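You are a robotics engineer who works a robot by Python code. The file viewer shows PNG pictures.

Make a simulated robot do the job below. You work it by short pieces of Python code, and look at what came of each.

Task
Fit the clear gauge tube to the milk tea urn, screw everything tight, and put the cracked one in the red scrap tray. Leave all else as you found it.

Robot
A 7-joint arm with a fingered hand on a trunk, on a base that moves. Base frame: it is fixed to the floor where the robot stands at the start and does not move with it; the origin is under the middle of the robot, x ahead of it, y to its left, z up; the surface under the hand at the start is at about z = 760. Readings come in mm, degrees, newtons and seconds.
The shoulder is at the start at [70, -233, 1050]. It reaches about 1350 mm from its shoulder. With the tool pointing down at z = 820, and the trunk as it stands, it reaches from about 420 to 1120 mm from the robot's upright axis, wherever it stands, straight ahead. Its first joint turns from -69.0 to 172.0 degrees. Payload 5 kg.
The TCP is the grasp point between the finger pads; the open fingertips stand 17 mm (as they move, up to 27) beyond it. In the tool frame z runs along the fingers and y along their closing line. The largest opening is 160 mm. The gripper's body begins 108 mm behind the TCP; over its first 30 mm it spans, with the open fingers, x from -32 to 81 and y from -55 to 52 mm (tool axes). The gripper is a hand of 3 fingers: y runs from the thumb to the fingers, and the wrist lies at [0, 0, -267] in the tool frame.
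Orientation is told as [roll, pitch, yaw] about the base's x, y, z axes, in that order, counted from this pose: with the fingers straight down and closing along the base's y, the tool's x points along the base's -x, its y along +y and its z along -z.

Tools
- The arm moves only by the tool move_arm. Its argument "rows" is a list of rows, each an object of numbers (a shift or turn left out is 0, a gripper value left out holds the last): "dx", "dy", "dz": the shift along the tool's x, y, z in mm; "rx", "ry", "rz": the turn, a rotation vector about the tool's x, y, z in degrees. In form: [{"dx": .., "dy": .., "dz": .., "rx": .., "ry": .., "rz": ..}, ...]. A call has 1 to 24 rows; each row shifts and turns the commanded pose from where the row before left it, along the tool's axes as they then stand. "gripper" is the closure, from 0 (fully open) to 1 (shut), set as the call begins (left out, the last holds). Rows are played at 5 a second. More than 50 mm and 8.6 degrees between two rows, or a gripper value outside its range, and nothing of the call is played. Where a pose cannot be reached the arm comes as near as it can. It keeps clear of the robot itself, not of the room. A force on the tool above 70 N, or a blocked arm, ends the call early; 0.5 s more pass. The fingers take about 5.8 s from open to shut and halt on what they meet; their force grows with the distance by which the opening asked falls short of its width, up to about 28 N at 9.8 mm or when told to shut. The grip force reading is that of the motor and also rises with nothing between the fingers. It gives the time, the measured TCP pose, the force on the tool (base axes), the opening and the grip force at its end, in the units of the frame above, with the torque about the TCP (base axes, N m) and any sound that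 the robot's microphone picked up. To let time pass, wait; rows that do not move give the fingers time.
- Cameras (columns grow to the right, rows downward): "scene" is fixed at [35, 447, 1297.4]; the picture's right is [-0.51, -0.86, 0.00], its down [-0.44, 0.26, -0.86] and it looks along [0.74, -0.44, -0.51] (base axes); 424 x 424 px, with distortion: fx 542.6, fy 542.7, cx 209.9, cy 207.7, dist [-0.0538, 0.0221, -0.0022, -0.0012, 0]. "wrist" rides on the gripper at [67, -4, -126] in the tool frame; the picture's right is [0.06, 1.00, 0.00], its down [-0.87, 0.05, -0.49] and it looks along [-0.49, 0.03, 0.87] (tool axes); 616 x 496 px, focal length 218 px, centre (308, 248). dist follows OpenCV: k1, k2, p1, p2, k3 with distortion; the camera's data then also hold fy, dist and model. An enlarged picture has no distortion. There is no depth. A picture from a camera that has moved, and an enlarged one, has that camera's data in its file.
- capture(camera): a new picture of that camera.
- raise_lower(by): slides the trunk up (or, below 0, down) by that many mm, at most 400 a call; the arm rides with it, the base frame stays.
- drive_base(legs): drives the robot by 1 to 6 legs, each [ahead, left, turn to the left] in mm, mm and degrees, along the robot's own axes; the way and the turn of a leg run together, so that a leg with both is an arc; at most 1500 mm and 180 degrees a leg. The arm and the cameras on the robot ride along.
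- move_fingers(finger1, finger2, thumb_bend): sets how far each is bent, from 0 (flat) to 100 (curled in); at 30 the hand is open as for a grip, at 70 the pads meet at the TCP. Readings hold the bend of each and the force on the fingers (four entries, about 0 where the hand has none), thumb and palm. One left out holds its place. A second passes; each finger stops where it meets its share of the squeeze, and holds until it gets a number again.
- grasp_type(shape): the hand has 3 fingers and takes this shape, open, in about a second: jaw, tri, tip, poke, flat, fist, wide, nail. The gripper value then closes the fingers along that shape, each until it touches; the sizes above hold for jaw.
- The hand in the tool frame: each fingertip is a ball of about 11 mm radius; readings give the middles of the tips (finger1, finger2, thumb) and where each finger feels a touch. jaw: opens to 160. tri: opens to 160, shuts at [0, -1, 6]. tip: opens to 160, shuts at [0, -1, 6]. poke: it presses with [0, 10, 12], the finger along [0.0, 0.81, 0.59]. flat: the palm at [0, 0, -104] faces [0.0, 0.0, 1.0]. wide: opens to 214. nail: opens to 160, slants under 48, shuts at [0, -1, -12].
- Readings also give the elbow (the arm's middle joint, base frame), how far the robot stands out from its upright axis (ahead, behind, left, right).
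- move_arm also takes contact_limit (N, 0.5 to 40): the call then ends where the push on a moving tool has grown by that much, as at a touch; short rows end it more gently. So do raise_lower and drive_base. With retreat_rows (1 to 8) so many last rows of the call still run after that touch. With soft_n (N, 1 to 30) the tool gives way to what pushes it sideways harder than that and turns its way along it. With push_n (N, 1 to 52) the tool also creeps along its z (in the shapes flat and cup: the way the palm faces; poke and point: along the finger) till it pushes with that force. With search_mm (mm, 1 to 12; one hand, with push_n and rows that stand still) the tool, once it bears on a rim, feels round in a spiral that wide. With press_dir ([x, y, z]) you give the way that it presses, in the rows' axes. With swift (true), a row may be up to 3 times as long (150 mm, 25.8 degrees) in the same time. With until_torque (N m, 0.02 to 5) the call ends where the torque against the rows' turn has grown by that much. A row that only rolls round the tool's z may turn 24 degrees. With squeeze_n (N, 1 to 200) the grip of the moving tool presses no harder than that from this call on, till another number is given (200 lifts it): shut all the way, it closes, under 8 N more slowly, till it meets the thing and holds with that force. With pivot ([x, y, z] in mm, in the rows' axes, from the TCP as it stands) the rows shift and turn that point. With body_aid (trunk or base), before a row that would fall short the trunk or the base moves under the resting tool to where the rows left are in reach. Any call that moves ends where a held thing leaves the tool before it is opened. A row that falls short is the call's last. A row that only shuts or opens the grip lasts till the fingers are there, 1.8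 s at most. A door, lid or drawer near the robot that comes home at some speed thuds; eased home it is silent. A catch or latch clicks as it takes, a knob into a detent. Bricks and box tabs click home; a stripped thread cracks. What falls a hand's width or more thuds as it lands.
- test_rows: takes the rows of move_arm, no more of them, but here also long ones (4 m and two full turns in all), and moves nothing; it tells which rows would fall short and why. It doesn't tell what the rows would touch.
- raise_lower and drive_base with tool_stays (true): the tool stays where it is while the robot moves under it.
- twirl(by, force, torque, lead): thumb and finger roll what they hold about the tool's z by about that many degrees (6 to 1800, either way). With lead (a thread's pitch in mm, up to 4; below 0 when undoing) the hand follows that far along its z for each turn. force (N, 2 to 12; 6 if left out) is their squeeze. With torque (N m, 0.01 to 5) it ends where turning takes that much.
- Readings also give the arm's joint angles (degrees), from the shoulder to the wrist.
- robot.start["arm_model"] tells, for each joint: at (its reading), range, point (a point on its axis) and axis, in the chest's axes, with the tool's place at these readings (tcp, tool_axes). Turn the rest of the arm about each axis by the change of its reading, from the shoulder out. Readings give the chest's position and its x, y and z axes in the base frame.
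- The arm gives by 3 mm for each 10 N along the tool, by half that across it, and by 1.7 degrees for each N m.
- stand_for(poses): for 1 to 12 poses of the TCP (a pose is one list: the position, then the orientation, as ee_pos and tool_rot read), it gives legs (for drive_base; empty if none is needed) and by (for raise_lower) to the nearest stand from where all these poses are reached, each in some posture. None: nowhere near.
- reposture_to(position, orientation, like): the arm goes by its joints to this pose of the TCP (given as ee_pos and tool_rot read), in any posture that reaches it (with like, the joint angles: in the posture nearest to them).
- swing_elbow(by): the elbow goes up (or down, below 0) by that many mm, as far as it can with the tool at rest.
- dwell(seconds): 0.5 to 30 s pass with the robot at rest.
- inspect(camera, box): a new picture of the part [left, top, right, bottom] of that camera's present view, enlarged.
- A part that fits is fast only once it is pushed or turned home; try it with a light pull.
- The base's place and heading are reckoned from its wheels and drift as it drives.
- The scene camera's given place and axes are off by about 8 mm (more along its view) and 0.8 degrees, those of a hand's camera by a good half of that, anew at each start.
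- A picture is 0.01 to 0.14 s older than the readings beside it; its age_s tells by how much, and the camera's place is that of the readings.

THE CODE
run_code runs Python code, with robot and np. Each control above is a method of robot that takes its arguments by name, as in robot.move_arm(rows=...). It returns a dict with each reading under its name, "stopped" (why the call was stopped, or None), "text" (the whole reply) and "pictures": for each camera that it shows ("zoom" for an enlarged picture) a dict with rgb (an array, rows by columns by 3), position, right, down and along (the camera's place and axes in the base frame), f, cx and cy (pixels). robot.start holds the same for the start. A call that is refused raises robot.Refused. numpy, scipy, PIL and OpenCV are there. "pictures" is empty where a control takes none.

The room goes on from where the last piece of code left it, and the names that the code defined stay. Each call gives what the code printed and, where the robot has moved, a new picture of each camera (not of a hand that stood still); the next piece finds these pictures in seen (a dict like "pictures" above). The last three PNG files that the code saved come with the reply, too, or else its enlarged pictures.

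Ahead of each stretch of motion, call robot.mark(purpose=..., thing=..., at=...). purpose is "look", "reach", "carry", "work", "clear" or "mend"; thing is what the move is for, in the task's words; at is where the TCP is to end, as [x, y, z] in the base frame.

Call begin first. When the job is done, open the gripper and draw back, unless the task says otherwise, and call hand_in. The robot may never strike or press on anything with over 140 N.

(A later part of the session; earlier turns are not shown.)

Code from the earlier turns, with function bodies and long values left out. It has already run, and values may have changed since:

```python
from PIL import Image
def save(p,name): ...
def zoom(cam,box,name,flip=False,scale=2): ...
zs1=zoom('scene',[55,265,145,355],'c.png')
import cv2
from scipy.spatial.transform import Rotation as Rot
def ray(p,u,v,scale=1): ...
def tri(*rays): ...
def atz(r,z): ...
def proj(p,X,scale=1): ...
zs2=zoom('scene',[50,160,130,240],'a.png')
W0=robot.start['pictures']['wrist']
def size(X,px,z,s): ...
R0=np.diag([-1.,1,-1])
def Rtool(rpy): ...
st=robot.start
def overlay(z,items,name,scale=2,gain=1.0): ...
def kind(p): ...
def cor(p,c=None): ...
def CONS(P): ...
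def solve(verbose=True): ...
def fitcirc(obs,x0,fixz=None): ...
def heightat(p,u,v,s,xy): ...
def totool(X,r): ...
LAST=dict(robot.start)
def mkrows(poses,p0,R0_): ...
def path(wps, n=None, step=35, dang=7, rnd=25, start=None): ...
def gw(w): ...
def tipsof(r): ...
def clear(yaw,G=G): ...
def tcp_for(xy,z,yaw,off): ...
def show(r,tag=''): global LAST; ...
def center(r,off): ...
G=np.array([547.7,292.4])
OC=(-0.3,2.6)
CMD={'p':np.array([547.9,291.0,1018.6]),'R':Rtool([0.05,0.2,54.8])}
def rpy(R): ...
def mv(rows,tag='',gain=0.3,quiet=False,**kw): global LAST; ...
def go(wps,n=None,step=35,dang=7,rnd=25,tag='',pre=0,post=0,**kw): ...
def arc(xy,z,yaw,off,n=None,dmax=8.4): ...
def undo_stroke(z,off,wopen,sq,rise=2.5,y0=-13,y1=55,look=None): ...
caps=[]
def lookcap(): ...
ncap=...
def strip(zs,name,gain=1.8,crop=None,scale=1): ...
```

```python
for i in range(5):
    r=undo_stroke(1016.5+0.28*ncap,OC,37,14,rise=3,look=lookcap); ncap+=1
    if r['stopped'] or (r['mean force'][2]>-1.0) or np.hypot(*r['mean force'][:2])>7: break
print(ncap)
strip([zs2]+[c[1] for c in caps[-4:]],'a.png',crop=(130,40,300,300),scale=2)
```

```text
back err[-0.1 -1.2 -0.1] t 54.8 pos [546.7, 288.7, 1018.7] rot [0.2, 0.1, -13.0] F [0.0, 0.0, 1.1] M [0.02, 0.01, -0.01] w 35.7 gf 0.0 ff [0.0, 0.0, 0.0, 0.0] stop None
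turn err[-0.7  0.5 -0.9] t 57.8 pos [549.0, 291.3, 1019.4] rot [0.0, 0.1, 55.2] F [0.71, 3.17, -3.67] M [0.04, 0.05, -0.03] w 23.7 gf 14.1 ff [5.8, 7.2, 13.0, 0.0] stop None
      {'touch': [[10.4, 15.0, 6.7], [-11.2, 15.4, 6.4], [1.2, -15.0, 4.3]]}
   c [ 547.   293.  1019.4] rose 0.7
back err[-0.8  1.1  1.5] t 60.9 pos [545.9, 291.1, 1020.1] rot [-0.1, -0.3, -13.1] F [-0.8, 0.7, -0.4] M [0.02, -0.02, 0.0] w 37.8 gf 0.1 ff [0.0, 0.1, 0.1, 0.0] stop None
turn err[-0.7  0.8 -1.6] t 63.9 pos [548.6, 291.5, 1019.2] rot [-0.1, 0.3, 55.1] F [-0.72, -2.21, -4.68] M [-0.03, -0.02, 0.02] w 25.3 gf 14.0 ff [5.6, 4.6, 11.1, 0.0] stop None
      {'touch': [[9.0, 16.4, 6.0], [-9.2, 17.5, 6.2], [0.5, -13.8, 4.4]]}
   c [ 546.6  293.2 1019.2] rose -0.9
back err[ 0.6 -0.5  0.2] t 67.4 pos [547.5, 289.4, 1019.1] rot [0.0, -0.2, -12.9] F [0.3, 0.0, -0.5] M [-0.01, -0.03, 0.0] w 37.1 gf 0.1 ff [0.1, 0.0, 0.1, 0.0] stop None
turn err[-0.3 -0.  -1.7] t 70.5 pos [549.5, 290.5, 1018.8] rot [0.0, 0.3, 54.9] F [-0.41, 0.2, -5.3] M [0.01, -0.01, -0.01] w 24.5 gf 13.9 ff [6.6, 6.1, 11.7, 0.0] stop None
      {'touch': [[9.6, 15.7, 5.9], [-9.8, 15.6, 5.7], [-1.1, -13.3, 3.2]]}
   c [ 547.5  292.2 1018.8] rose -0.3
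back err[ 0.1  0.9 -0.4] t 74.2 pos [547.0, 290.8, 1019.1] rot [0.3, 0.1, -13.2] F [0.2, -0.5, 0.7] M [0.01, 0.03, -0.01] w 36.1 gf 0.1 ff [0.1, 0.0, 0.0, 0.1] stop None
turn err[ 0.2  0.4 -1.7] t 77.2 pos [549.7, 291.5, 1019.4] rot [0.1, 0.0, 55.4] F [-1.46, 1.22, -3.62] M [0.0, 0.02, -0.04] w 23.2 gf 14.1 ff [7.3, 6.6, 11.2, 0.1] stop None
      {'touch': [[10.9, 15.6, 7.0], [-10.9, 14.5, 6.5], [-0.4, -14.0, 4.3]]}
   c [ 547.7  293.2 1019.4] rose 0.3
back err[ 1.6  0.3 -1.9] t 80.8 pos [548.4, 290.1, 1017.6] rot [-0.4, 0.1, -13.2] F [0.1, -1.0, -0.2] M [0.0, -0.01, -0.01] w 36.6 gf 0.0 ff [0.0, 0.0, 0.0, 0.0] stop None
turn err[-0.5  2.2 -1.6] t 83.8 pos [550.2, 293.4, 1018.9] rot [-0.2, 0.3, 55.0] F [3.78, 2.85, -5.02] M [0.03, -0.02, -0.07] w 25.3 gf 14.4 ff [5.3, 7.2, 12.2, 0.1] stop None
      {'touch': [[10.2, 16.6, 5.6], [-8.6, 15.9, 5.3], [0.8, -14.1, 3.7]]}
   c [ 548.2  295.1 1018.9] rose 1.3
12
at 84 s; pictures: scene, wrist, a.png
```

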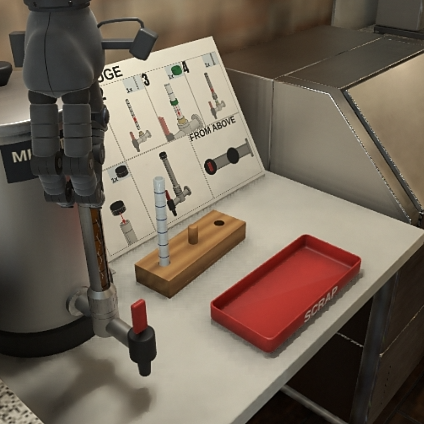

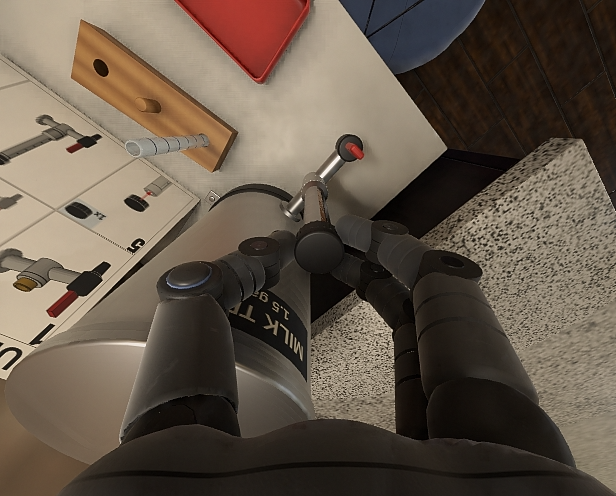

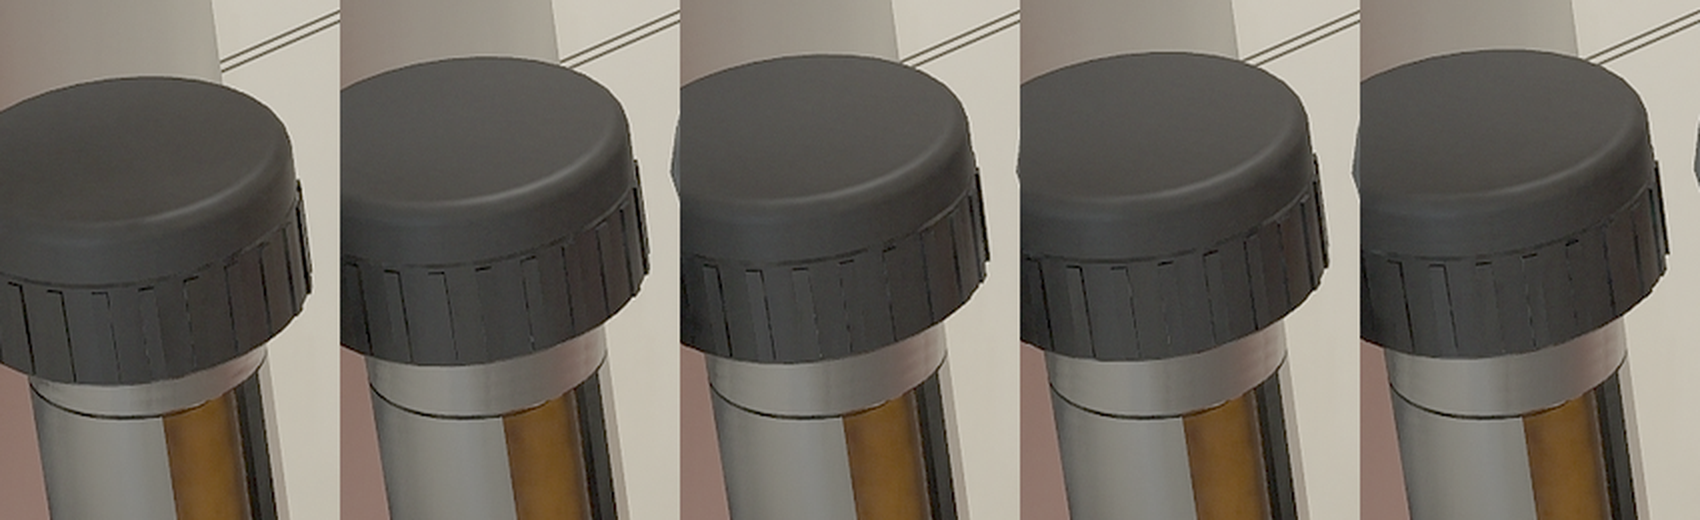

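```python
mv.__defaults__=('',0.12,False)
def show(r,tag=''):
    global LAST; LAST=r
    print(tag,'t',r['clock'],'pos',r['ee_pos'],'rot',r['tool_rot'],'F',r.get('mean force',r['wrist_force']),'M',r['moment'],'w',r['gripper_width'],'ff',[r['finger forces'][i] for i in(0,1,4,5)],'stop',r['stopped'])
    ex={k:v for k,v in r.items() if k not in robot.start and k not in('text','pictures','mean force','touch') and not k.startswith('joints allow')}
    if ex: print('     ',ex)
    return r
for i in range(6):
    r=undo_stroke(1016.5+0.28*ncap,OC,37,14,rise=3,look=lookcap); ncap+=1
    if r['stopped'] or (r['mean force'][2]>-1.3) or np.hypot(*r['mean force'][:2])>7: break
print(ncap)
strip([zs2]+[c[1] for c in caps[-4:]],'a.png',crop=(130,40,300,300),scale=2)
```

```text
back err[-1.7  1.  -0.5] t 88.0 pos [545.1, 290.8, 1019.7] rot [0.1, 0.0, -13.0] F [0.0, -1.0, 1.0] M [0.02, -0.01, -0.01] w 36.7 ff [0.1, 0.0, 0.0, 0.0] stop None
turn err[-0.6 -1.1 -1.9] t 91.2 pos [549.1, 289.6, 1019.7] rot [0.1, 0.2, 55.4] F [1.93, -0.4, -4.0] M [0.01, 0.0, -0.02] w 23.7 ff [4.9, 7.0, 13.1, 0.0] stop None
   c [ 547.1  291.3 1019.7] rose 0.0
back err[ 0.  -0.9  1.4] t 94.9 pos [546.9, 289.0, 1021.5] rot [0.1, -0.2, -12.7] F [0.3, -0.3, -0.3] M [0.02, -0.03, 0.01] w 36.8 ff [0.0, 0.0, 0.1, 0.0] stop None
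turn err[-0.  -0.4 -2.2] t 97.8 pos [549.7, 290.3, 1019.9] rot [-0.1, 0.2, 55.3] F [0.31, 0.89, -4.03] M [0.02, 0.02, 0.01] w 24.0 ff [5.6, 6.7, 12.0, 0.0] stop None
   c [ 547.7  292.  1019.9] rose -1.6
back err[-0.8 -0.2  0.5] t 100.9 pos [546.0, 289.8, 1020.9] rot [0.1, 0.2, -12.9] F [-0.1, 0.2, 0.0] M [0.0, 0.03, -0.03] w 38.1 ff [0.0, 0.0, 0.1, 0.0] stop None
turn err[-0.5  1.  -1.8] t 104.0 pos [549.0, 291.8, 1020.5] rot [-0.1, 0.1, 55.0] F [-0.47, 0.75, -3.82] M [0.06, 0.03, -0.03] w 23.4 ff [6.0, 6.3, 11.2, 0.0] stop None
   c [ 547.   293.5 1020.5] rose -0.4
back err[-0.9  0.  -0.9] t 107.7 pos [546.0, 290.0, 1019.4] rot [0.1, 0.1, -13.0] F [0.3, 0.2, -1.2] M [-0.03, -0.01, 0.01] w 35.2 ff [0.0, 0.0, 0.1, 0.0] stop None
turn err[-0.3  0.7 -0.6] t 110.8 pos [549.3, 291.4, 1022.8] rot [0.1, -0.1, 55.3] F [0.03, 0.04, -0.66] M [0.03, 0.01, 0.03] w 24.4 ff [6.6, 6.8, 12.9, 0.0] stop None
   c [ 547.3  293.1 1022.8] rose 3.4
16
at 111 s; pictures: scene, wrist, a.png
```

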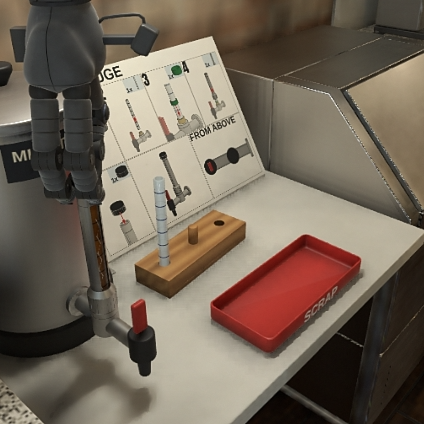

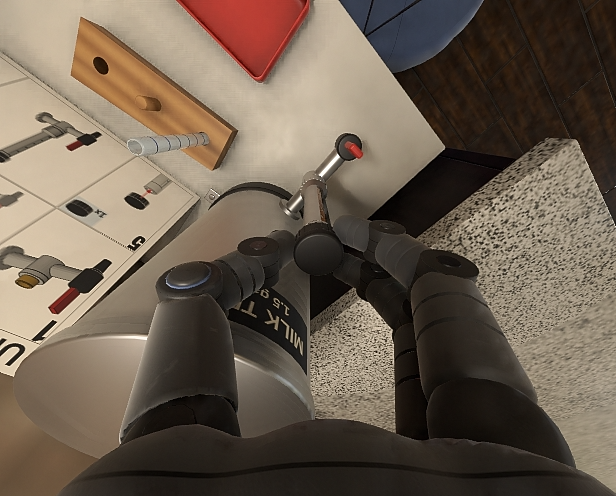

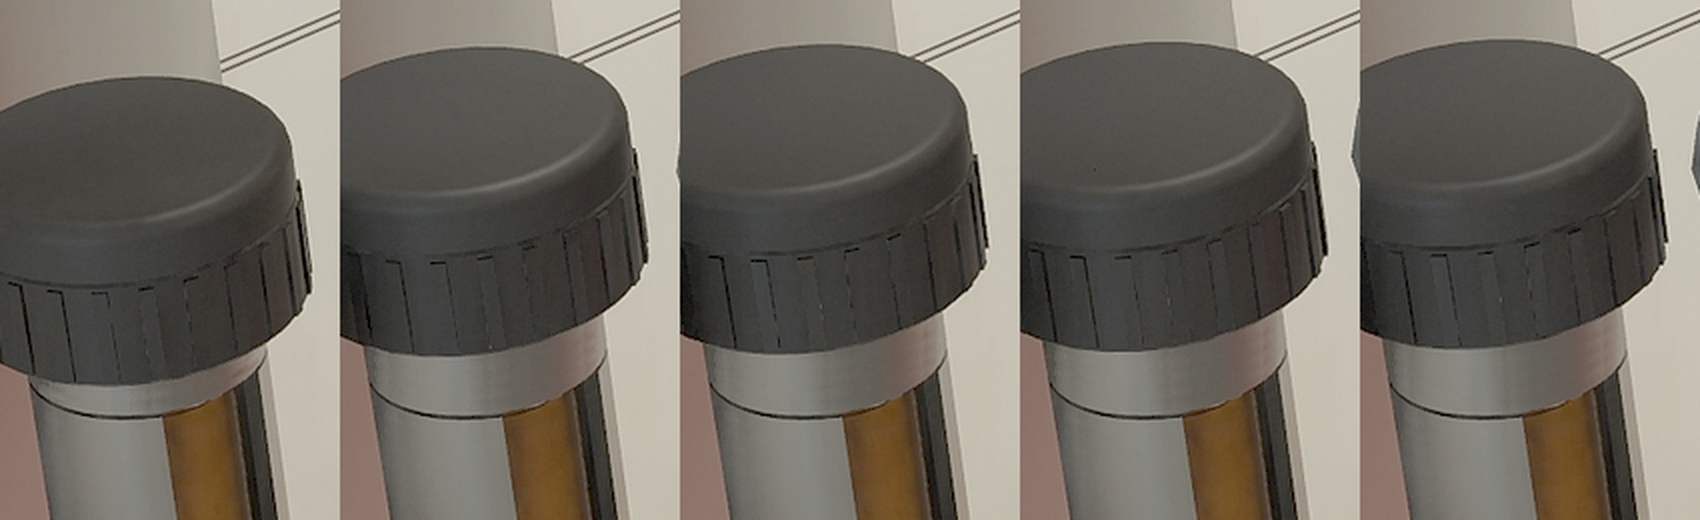

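```python
B=np.array([482.,190.])
TB=tcp_for(B,790,55,OC)
robot.mark(purpose='carry',thing='gauge cap',at=[float(TB[0]),float(TB[1]),777])
r=mv([{'dz':-4},{'dz':-5},{'dz':-5}],contact_limit=5)
if not r['stopped']:
    wps=[(CMD['p']+[0,0,16],[0,0,55]),(np.r_[TB[:2],1045],[0,0,55]),(TB,[0,0,55])]
    t=robot.test_rows(rows=path(wps,start=(CMD['p'],rpy(CMD['R'])),rnd=50))['text'];print(t)
    if t.startswith('every'):
        r=go(wps,rnd=50)
        print(r['joint angles'])
        za=zoom('scene',[50,160,130,240],'a.png'); overlay(za,[],'a.png',gain=1.6)
        zb=zoom('scene',[150,270,290,410],'b.png'); overlay(zb,[],'b.png',gain=1.6)
```

```text
err[ 0.2 -1.4 -2. ] t 111.9 pos [549.7, 289.2, 1035.7] rot [0.1, -0.1, 55.2] F [-0.1, -0.3, 0.5] M [-0.03, 0.0, -0.02] w 24.4 ff [7.3, 7.1, 12.7, 0.1] stop None
every row is in reach
fingertips at the last pose, as now bent (base frame): [[458.0, 189.0, 784.0], [475.0, 213.0, 784.0], [504.0, 175.0, 786.0]]
 err[ 1.  -0.1  0.3] t 115.5 pos [484.9, 188.1, 790.3] rot [0.0, 0.2, 55.2] F [-0.6, -0.2, -0.1] M [0.01, 0.0, 0.03] w 23.1 ff [5.6, 5.6, 9.4, 0.1] stop None
[127.9, -2.3, -112.3, 120.9, -50.9, 21.3, 67.8]
at 116 s; pictures: scene, wrist, a.png, b.png
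```

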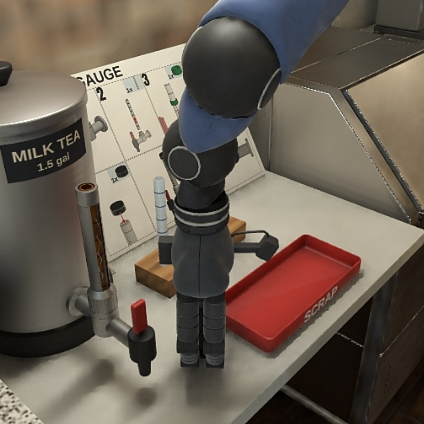

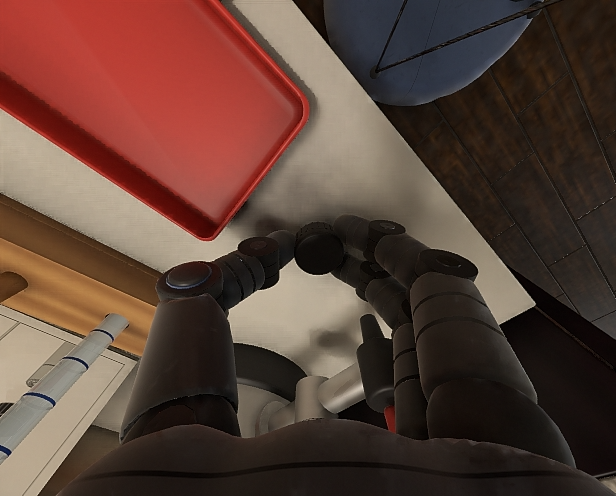

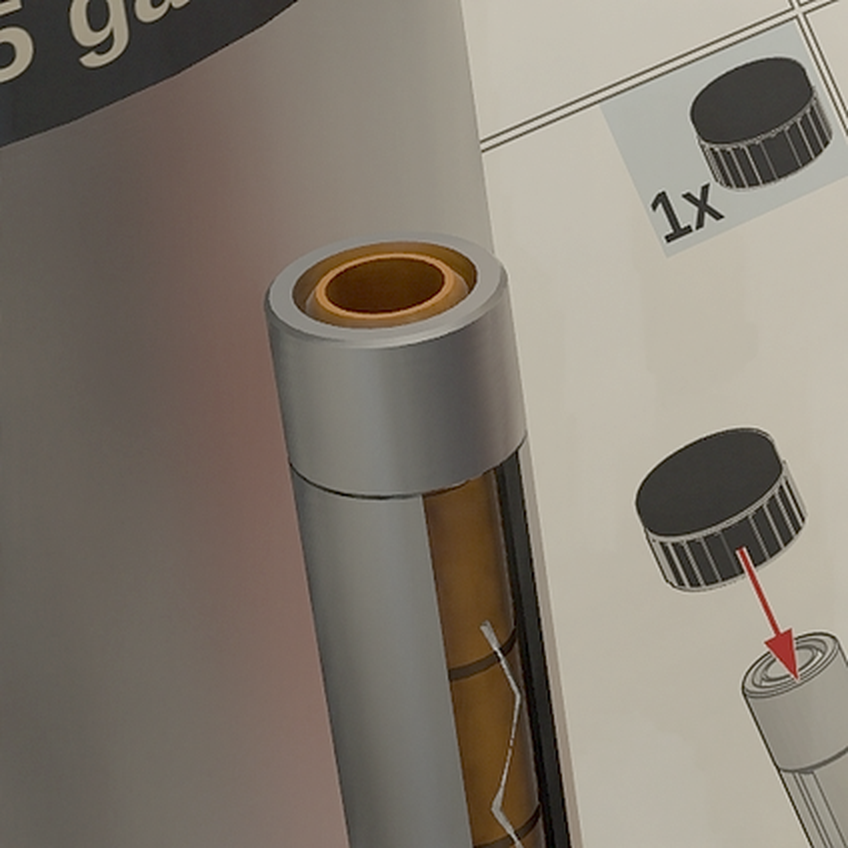

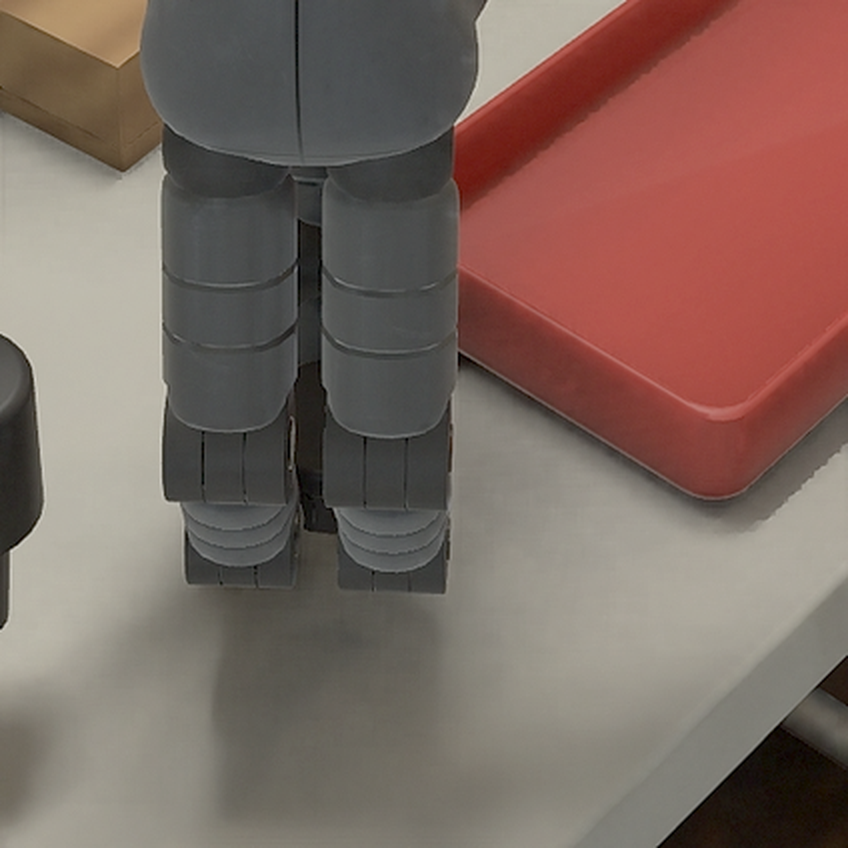

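```python
zs_guardtop=za
print('guard top',heightat(za,386,288,2,G))
r=mv([{'dz':4},{'dz':4}]+[{'dz':1.5}]*9,contact_limit=2.5)
ZT=r['ee_pos'][2]; print(r.get('touch'))
if r['stopped']:
    robot.mark(purpose='clear',thing='gauge cap',at=[484,188,830])
    r=mv([{}],gripper=gw(40))
    capdown=dict(r)
    zw=zoom('wrist',[260,200,380,297],'a.png'); overlay(zw,[],'a.png',gain=1.8,scale=1.5)
```

```text
guard top (np.float64(1015.3), -0.2)
 err[ 0.4 -0.3 10.3] t 117.3 pos [484.5, 188.0, 778.9] rot [0.0, 0.2, 55.2] F [-0.1, 0.3, 0.2] M [-0.01, 0.02, 0.01] w 23.7 ff [6.3, 6.5, 11.2, 0.0] stop stopped in row 6: the force on the tool changed by as much as was asked; the commanded pose now lies on the row's line, as far along as the tool got
      {'stopped in row 6': "the force on the tool changed by as much as was asked; the commanded pose now lies on the row's line, as far along as the tool got"}
[[10.4, 14.5, 5.9], [-11.5, 15.3, 5.5], [-0.6, -13.4, 4.4]]
 err[0.1 0.  0.2] t 118.4 pos [484.6, 188.0, 779.1] rot [0.0, 0.2, 55.2] F [-0.02, 0.08, 0.16] M [0.03, 0.0, 0.01] w 39.2 ff [0.1, 0.3, 0.0, 0.1] stop None
at 118 s; pictures: scene, wrist, a.png
```

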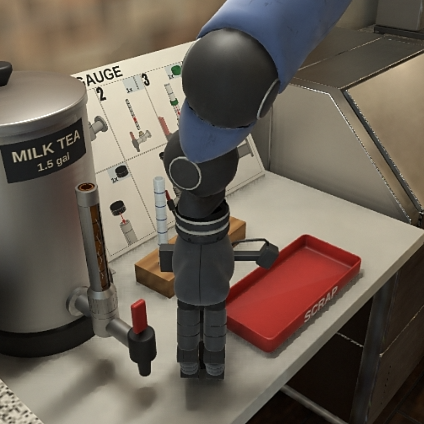

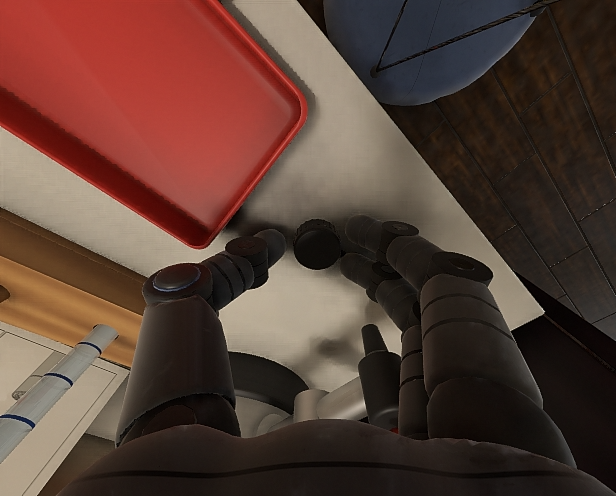

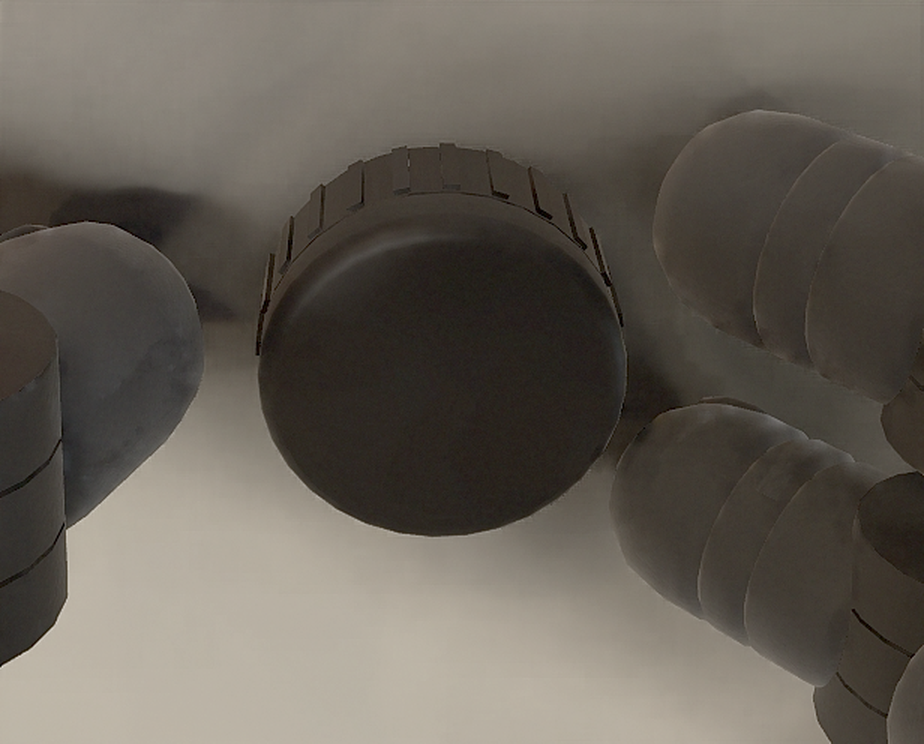

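```python
zw_capdown=zw
OG=(0,3.0)
TG=tcp_for(G,1012,-13,OG)
robot.mark(purpose='reach',thing='gauge guard',at=[float(v) for v in TG])
p=CMD['p']
r=go([(p+[0,0,120],[0,0,55]),(p+[0,0,272],[0,0,25]),(np.r_[TG[:2],1052],[0,0,-8]),(np.r_[TG[:2],1038],[0,0,-13])],rnd=40,gain=0.4)
r=go([(TG,[0,0,-13])],n=4,gripper=gw(30),contact_limit=5,gain=0.3)
if not r['stopped']:
    r=mv([{},{},{}],gripper=1,squeeze_n=26); print(r.get('touch'),r['fingertips'])
za=zoom('scene',[170,330,240,400],'a.png'); zs_capdown=za
```

```text
err[-1.  -0.2  0.8] t 122.7 pos [546.0, 289.3, 1038.8] rot [0.1, -0.4, -13.2] F [-0.2, -0.1, -0.1] M [-0.02, -0.01, -0.03] w 39.1 ff [0.0, 0.0, 0.1, 0.0] stop None
 err[ 0.9 -1.4 -1.2] t 124.4 pos [548.0, 288.1, 1010.7] rot [-0.1, 0.3, -13.1] F [0.2, 0.0, -0.2] M [-0.01, 0.01, 0.01] w 29.5 ff [0.0, 0.0, 0.1, 0.1] stop None
 err[ 0.7 -1.  -1.5] t 125.9 pos [548.0, 288.1, 1010.2] rot [0.1, 0.2, -13.1] F [-0.31, 0.07, 0.29] M [0.0, 0.04, 0.04] w 13.3 ff [12.6, 10.6, 22.9, 0.0] stop None
[[10.1, 11.1, 5.7], [-10.1, 10.3, 5.7], [1.3, -8.4, 3.6]] [[15.3, 16.8, 5.9], [-15.2, 16.1, 5.9], [0.1, -17.6, 3.5]]
at 126 s; pictures: scene, wrist, a.png
```

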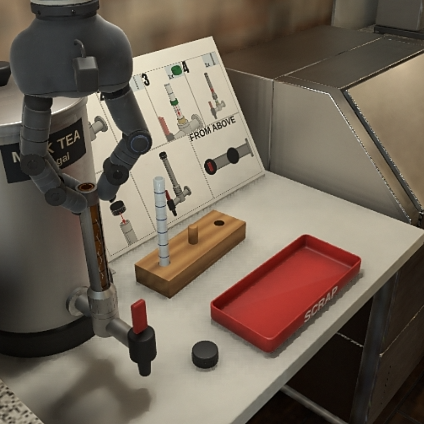

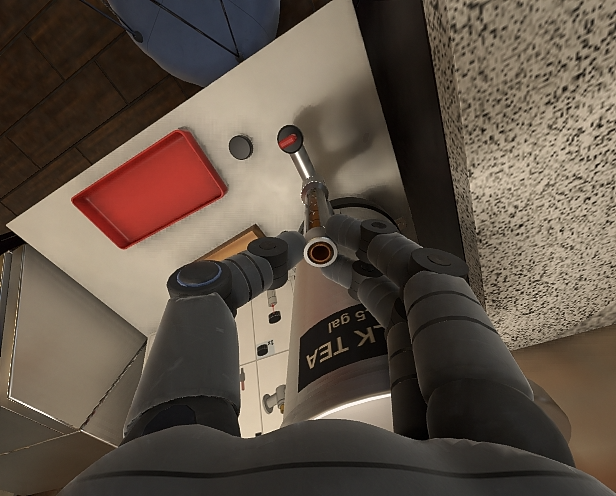

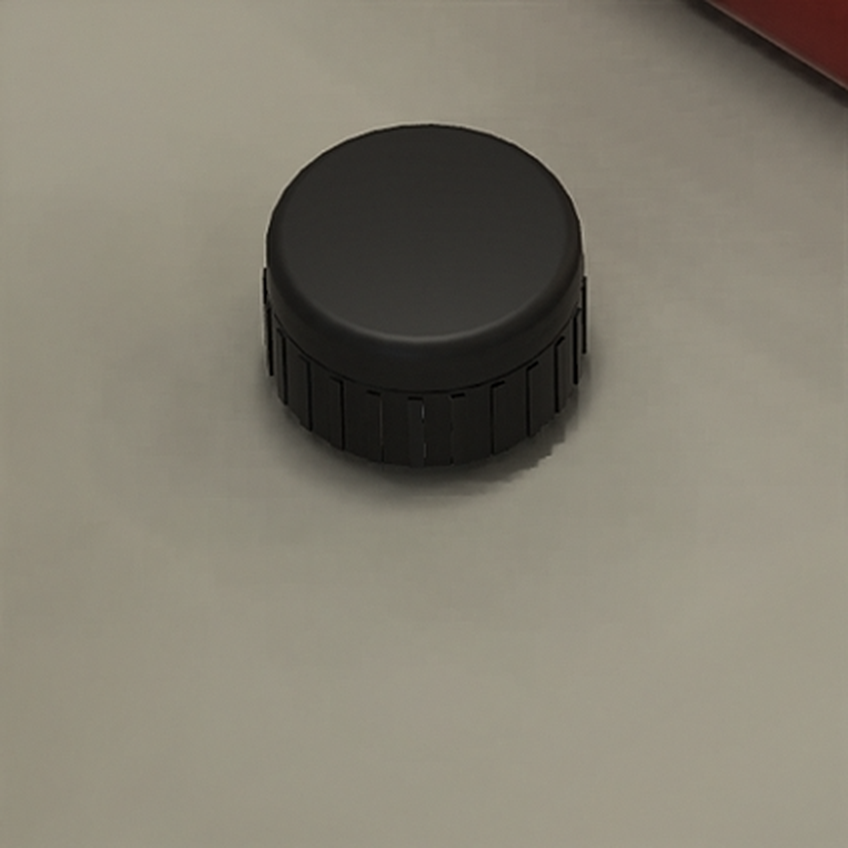

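```python
OG=(0.1,3.7)
robot.mark(purpose='work',thing='gauge guard (unscrew)',at=[550,290,1012])
r=mv([{'rz':-a,'dz':-0.03} for a in (3,6,8.4,8.4,8.4,8.4,8.4,8.4,8.4)]+[{},{}],pivot=[OG[0],OG[1],0],gain=0)
ng=1
zb=zoom('scene',[55,265,145,355],'b.png'); strip([zs1,zb],'b.png',scale=1.6,gain=1.4)
```

```text
err[ 0.2  1.5 -0.3] t 128.2 pos [552.6, 292.9, 1011.3] rot [0.0, 0.1, 54.6] F [7.84, 5.89, -0.22] M [0.01, 0.02, -0.07] w 12.2 ff [19.0, 15.3, 22.8, 0.0] stop None
at 128 s; pictures: scene, wrist, b.png
```

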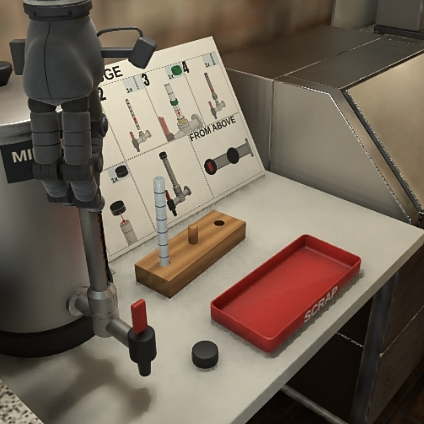

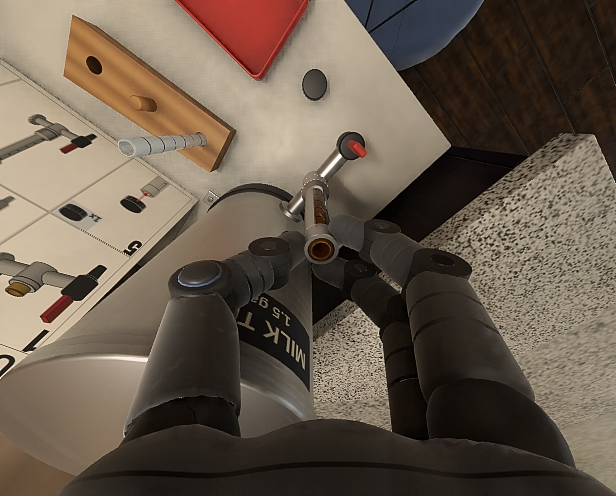

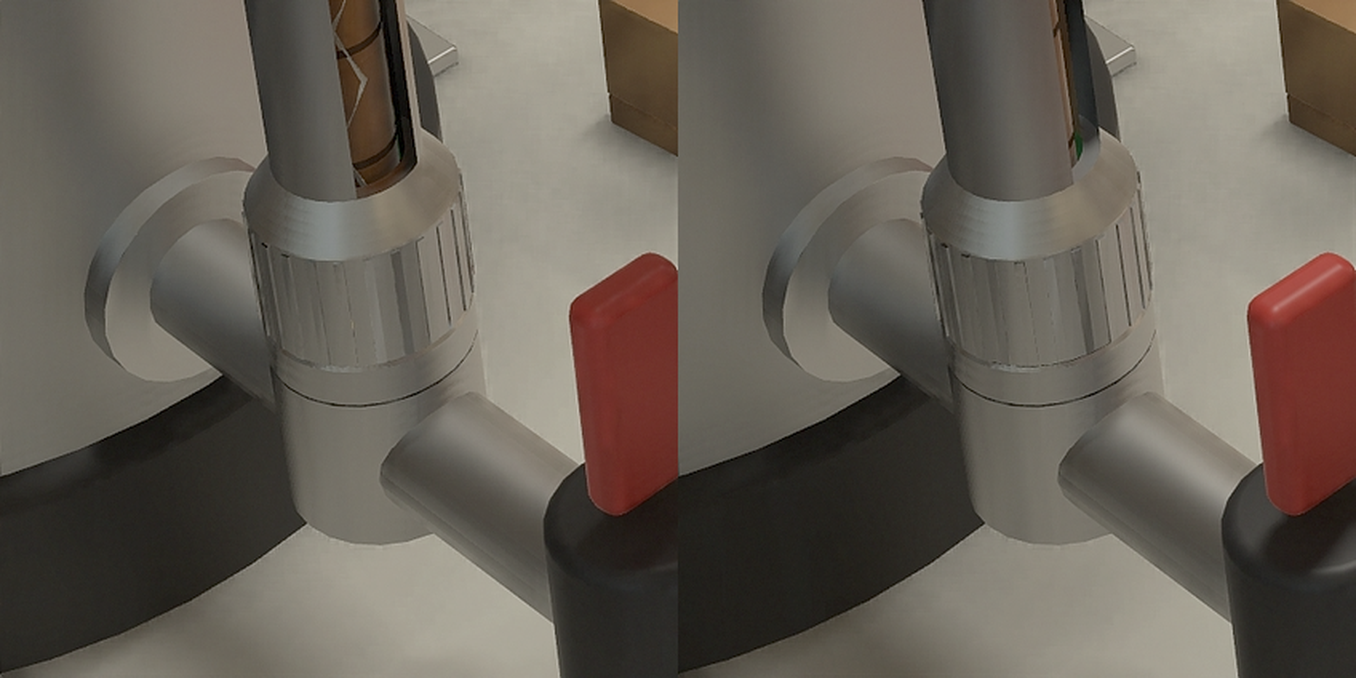

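```python
gs=[]
def lookg(): gs.append((ng,robot.inspect(camera='scene',box=[55,265,145,355])['pictures']['zoom'],robot.inspect(camera='wrist',box=[268,205,371,288])['pictures']['zoom'],dict(LAST)))
for i in range(2):
    r=undo_stroke(1012+0.28*ng,OG,27,14,rise=2.0,look=lookg); ng+=1
    if r['stopped'] or np.hypot(*r['mean force'][:2])>7: break
strip([c[1] for c in gs[-4:]],'a.png',crop=(100,0,350,300),scale=1.6,gain=1.4)
strip([c[2] for c in gs[-2:]],'b.png',gain=1.4)
```

```text
back err[ 0.4 -0.1  1.2] t 132.3 pos [547.4, 288.6, 1013.4] rot [0.3, -0.1, -13.0] F [0.4, -0.5, -0.1] M [-0.02, -0.03, -0.01] w 26.7 ff [0.0, 0.0, 0.0, 0.0] stop None
turn err[0.2 0.2 1.4] t 135.6 pos [551.4, 290.4, 1015.0] rot [0.0, -0.2, 55.1] F [2.52, -0.67, -2.75] M [-0.01, -0.03, -0.06] w 12.4 ff [5.5, 6.2, 12.0, 0.0] stop None
   c [ 548.3  292.4 1015. ] rose 1.6
back err[ 0.5 -0.6 -0.8] t 138.8 pos [547.4, 288.1, 1011.6] rot [0.3, 0.0, -13.0] F [-0.5, -0.2, -0.5] M [-0.02, 0.01, 0.01] w 28.4 ff [0.0, 0.0, 0.1, 0.1] stop None
turn err[-0.2  1.2  0.1] t 142.1 pos [550.5, 291.7, 1013.6] rot [0.0, -0.1, 54.9] F [-0.7, 1.39, -3.11] M [0.02, 0.06, -0.05] w 14.8 ff [6.2, 7.5, 10.2, 0.0] stop None
   c [ 547.4  293.7 1013.6] rose 2.0
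at 142 s; pictures: scene, wrist, a.png, b.png
```

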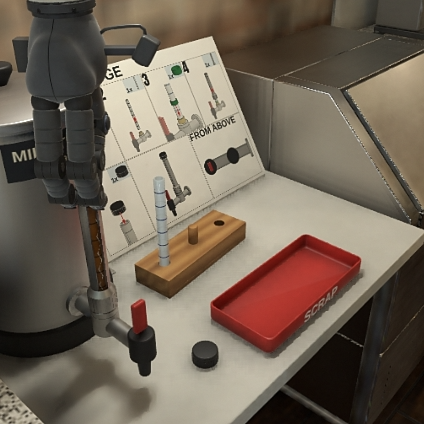

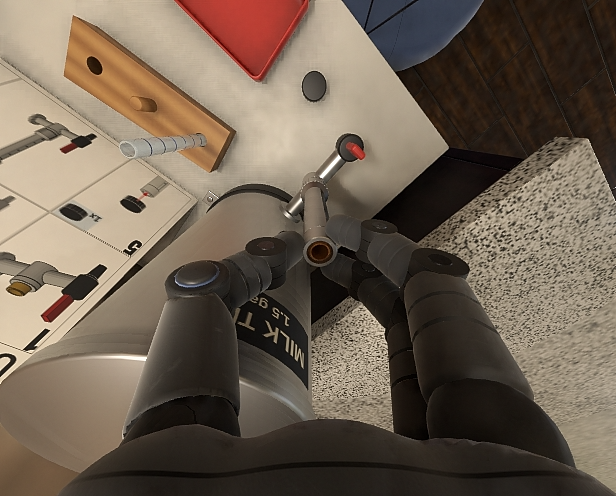

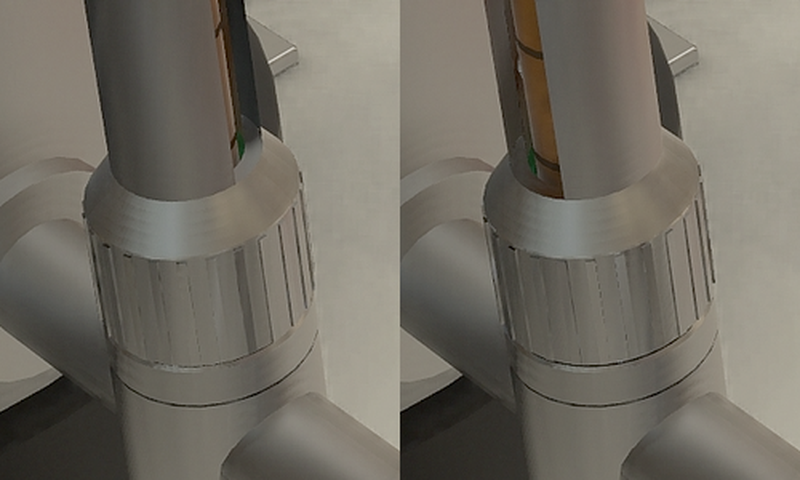

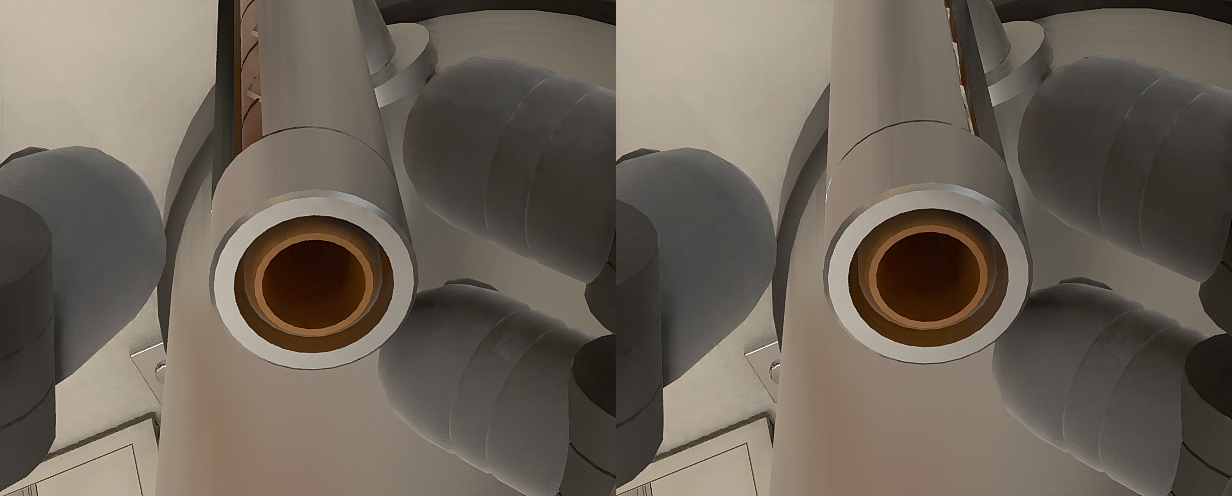

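```python
for i in range(8):
    r=undo_stroke(1012+0.28*ng,OG,27,14,rise=3.0,look=lookg); ng+=1
    if r['stopped'] or r['mean force'][2]>-2.2 or np.hypot(*r['mean force'][:2])>7: break
print(ng)
strip([c[1] for c in gs[-4:]],'a.png',crop=(100,0,350,300),scale=1.6,gain=1.4)
strip([c[2] for c in gs[-2:]],'b.png',gain=1.4)
```

```text
back err[ 0.4 -0.4  1. ] t 145.3 pos [547.3, 288.3, 1013.9] rot [0.3, 0.0, -12.9] F [-0.7, -0.7, 0.1] M [0.01, 0.01, 0.01] w 27.4 ff [0.0, 0.0, 0.1, 0.0] stop None
turn err[-0.8 -0.3 -0.9] t 148.3 pos [550.1, 290.2, 1014.3] rot [0.0, 0.2, 54.7] F [0.61, 0.9, -2.66] M [-0.01, -0.01, -0.03] w 12.4 ff [6.2, 8.0, 11.5, 0.0] stop None
   c [ 547.   292.3 1014.3] rose 0.4
back err[-0.  -0.5  1.8] t 151.6 pos [547.0, 288.2, 1015.0] rot [0.3, -0.1, -13.0] F [0.4, -0.4, 0.2] M [0.03, -0.02, 0.0] w 26.3 ff [0.0, 0.0, 0.0, 0.0] stop None
turn err[-0.6  0.7 -1.9] t 154.8 pos [550.2, 291.1, 1013.5] rot [0.2, -0.2, 54.9] F [0.35, 0.72, -3.1] M [-0.04, 0.02, -0.05] w 13.0 ff [7.3, 8.0, 11.2, 0.0] stop None
   c [ 547.1  293.1 1013.5] rose -1.5
back err[-0.1  0.1  0.5] t 158.2 pos [546.9, 288.9, 1014.0] rot [0.0, -0.3, -13.1] F [0.2, 0.2, 0.3] M [0.01, 0.02, 0.04] w 26.7 ff [0.0, 0.0, 0.0, 0.0] stop None
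turn err[ 0.4 -0.1 -1.1] t 161.2 pos [550.9, 290.6, 1014.4] rot [0.0, 0.2, 55.1] F [-1.65, 2.25, -3.37] M [0.05, 0.01, -0.06] w 11.5 ff [6.9, 7.8, 9.8, 0.0] stop None
   c [ 547.8  292.6 1014.4] rose 0.4
back err[-1.3 -0.  -0. ] t 165.2 pos [545.7, 288.7, 1013.5] rot [0.2, 0.0, -13.0] F [0.1, -0.3, -0.5] M [0.0, -0.02, -0.02] w 26.7 ff [0.0, 0.1, 0.0, 0.0] stop None
turn err[-0.6  0.2  0.2] t 168.3 pos [550.3, 291.0, 1015.4] rot [0.0, 0.0, 55.2] F [1.94, 3.13, -4.95] M [0.03, -0.01, -0.04] w 13.9 ff [5.4, 8.7, 11.2, 0.1] stop None
   c [ 547.2  293.  1015.4] rose 1.9
back err[ 0.1 -0.4  0.6] t 172.5 pos [547.1, 288.3, 1014.7] rot [0.2, -0.1, -13.0] F [-0.1, -0.2, 0.5] M [0.0, 0.0, 0.02] w 27.6 ff [0.0, 0.0, 0.0, 0.1] stop None
turn err[ 0.8 -0.2 -0.5] t 175.6 pos [552.3, 290.8, 1014.5] rot [-0.2, 0.2, 55.0] F [4.71, 4.37, -6.92] M [0.0, 0.02, -0.03] w 14.5 ff [5.0, 8.8, 9.9, 0.0] stop None
   c [ 549.2  292.8 1014.5] rose -0.2
back err[ 0.7 -1.4 -0.5] t 179.8 pos [547.8, 287.3, 1013.8] rot [0.2, 0.0, -13.0] F [0.9, -0.6, 0.3] M [-0.03, -0.01, 0.0] w 28.0 ff [0.1, 0.0, 0.1, 0.0] stop None
turn err[ 0.1 -0.7 -2.8] t 182.9 pos [551.3, 290.0, 1013.6] rot [0.2, 0.2, 55.2] F [2.2, 3.54, -2.61] M [0.01, -0.02, -0.04] w 13.0 ff [5.6, 9.7, 11.3, 0.0] stop None
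   c [ 548.2  292.  1013.6] rose -0.2
back err[ 0.3 -0.9 -0.9] t 186.6 pos [547.2, 287.9, 1013.5] rot [0.2, -0.3, -13.1] F [-0.2, 0.1, -0.3] M [0.0, -0.01, -0.01] w 27.6 ff [0.1, 0.0, 0.1, 0.1] stop None
turn err[ 0.3 -0.5 -1.4] t 189.8 pos [551.9, 290.6, 1014.7] rot [0.0, 0.1, 55.1] F [4.99, 5.86, -4.4] M [0.05, -0.02, -0.04] w 13.9 ff [3.8, 11.9, 10.6, 0.0] stop None
   c [ 548.8  292.6 1014.7] rose 1.2
10
at 190 s; pictures: scene, wrist, a.png, b.png
```

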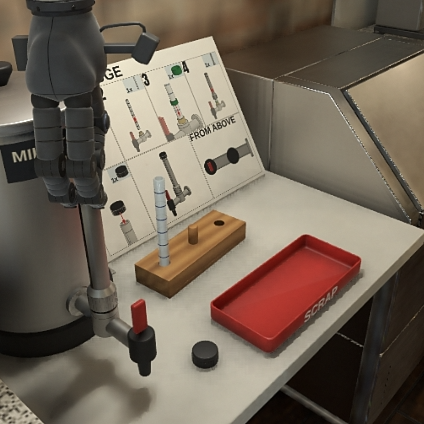

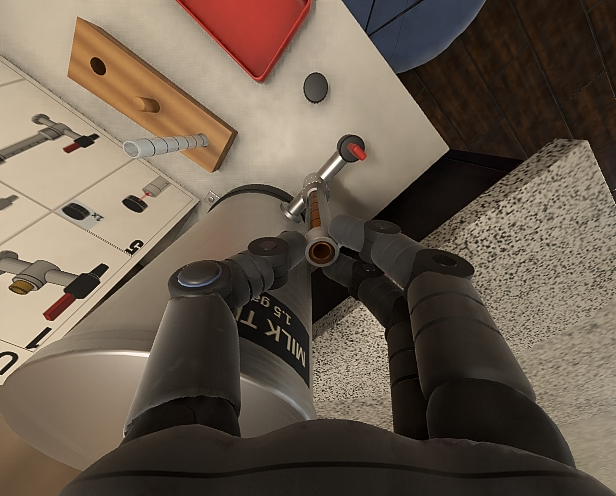

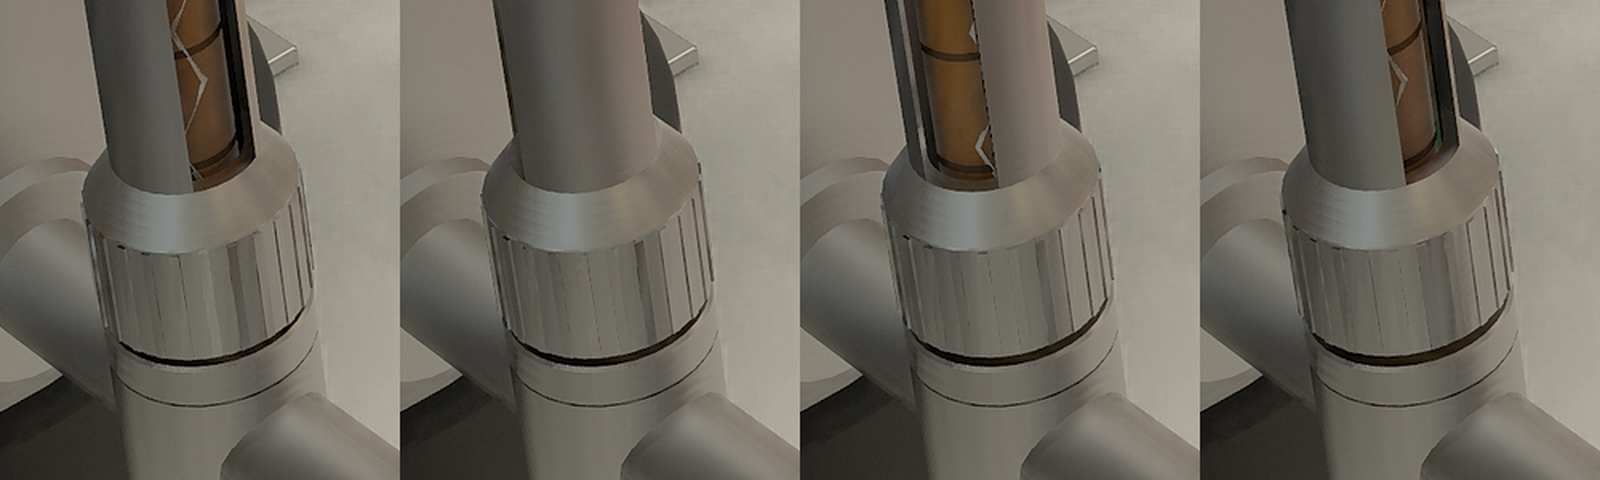

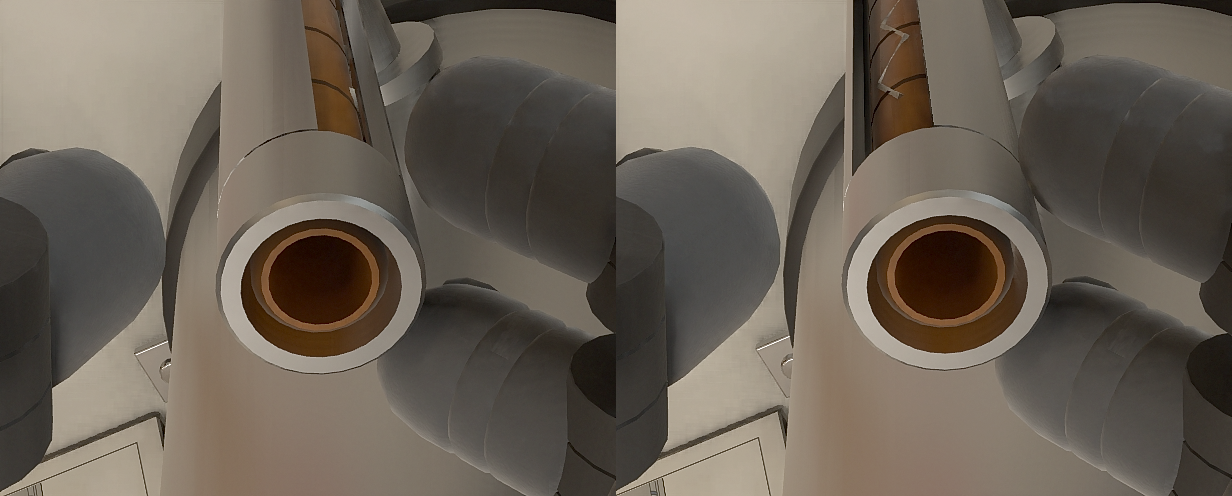

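```python
def camtool(p):
    q=dict(p); Rs=Rtool(st['tool_rot']); c=cor(W0)
    q['position']=Rs.T@(c['position']-st['ee_pos'])
    for k in('right','down','along'): q[k]=Rs.T@c[k]
    return q
def browncenter(z,guess=(318,282)):
    hsv=cv2.cvtColor(z['rgb'],cv2.COLOR_RGB2HSV); m=(cv2.GaussianBlur(hsv[...,1],(3,3),0)>95).astype(np.uint8)
    m=cv2.morphologyEx(m,cv2.MORPH_CLOSE,np.ones((7,7),np.uint8))
    cs,_=cv2.findContours(m,cv2.RETR_EXTERNAL,cv2.CHAIN_APPROX_NONE)
    c=max(cs,key=lambda c:cv2.pointPolygonTest(c,guess,True))
    return cv2.fitEllipse(c)
def ringcenter(z,guess=(318,282),r0=45,r1=110):
    # inner edge of the bright top face of the guard
    g=cv2.GaussianBlur(z['rgb'][...,2].astype(np.float32),(3,3),0); c=np.array(guess,float)
    from scipy.ndimage import map_coordinates
    for it in range(3):
        pts=[]
        for t in np.linspace(0,2*np.pi,72,endpoint=False):
            rr=np.arange(r0,r1,0.5); v=map_coordinates(g,[c[1]+rr*np.sin(t),c[0]+rr*np.cos(t)],order=1)
            k=np.argmax(v[4:]-v[:-4])+2; pts.append(c+rr[k]*np.array([np.cos(t),np.sin(t)]))
        pts=np.array(pts,np.float32); d=np.linalg.norm(pts-np.median(pts,0),axis=1); pts=pts[abs(d-np.median(d))<12]
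        e=cv2.fitEllipse(pts); c=np.array(e[0])
    return e
print(camtool(W0)['position'])
for n_,_,z,r_ in gs:
    e=ringcenter(z); zt=1012-1015.3
    print(n_,np.round(e[0],1),np.round(e[1],1),atz(ray(camtool(z),*e[0]),zt), atz(ray(cor(z),*e[0]),1015.3+0.28*n_))
```

```text
[  75.30167889   -7.74846372 -130.33985299]
1 [313.5 283.7] [137.2 159.9] [ 0.7  4.1 -3.3] [ 546.4  291.7 1015.6]
2 [311.9 277.4] [138.2 160.4] [ 1.6  3.9 -3.3] [ 547.7  293.5 1015.9]
3 [313.  280.3] [137.1 159.6] [ 1.2  4.  -3.3] [ 547.4  293.8 1016.1]
4 [312.1 281.9] [136.6 158.9] [ 1.   3.9 -3.3] [ 546.1  292.7 1016.4]
5 [314.8 279.9] [137.1 159.8] [ 1.2  4.2 -3.3] [ 545.6  293.3 1016.7]
6 [315.4 283.4] [136.5 159.2] [ 0.8  4.3 -3.3] [ 546.8  293.4 1017. ]
7 [325. 282.] [137.3 160.2] [ 1.   5.4 -3.3] [ 547.6  293.1 1017.3]
8 [320.8 287.5] [137.8 160.9] [ 0.3  5.  -3.3] [ 545.5  292.4 1017.5]
9 [330.9 283.8] [137.7 161. ] [ 0.8  6.1 -3.3] [ 547.6  291.4 1017.8]
at 190 s; pictures: none, as the robot has not moved
```

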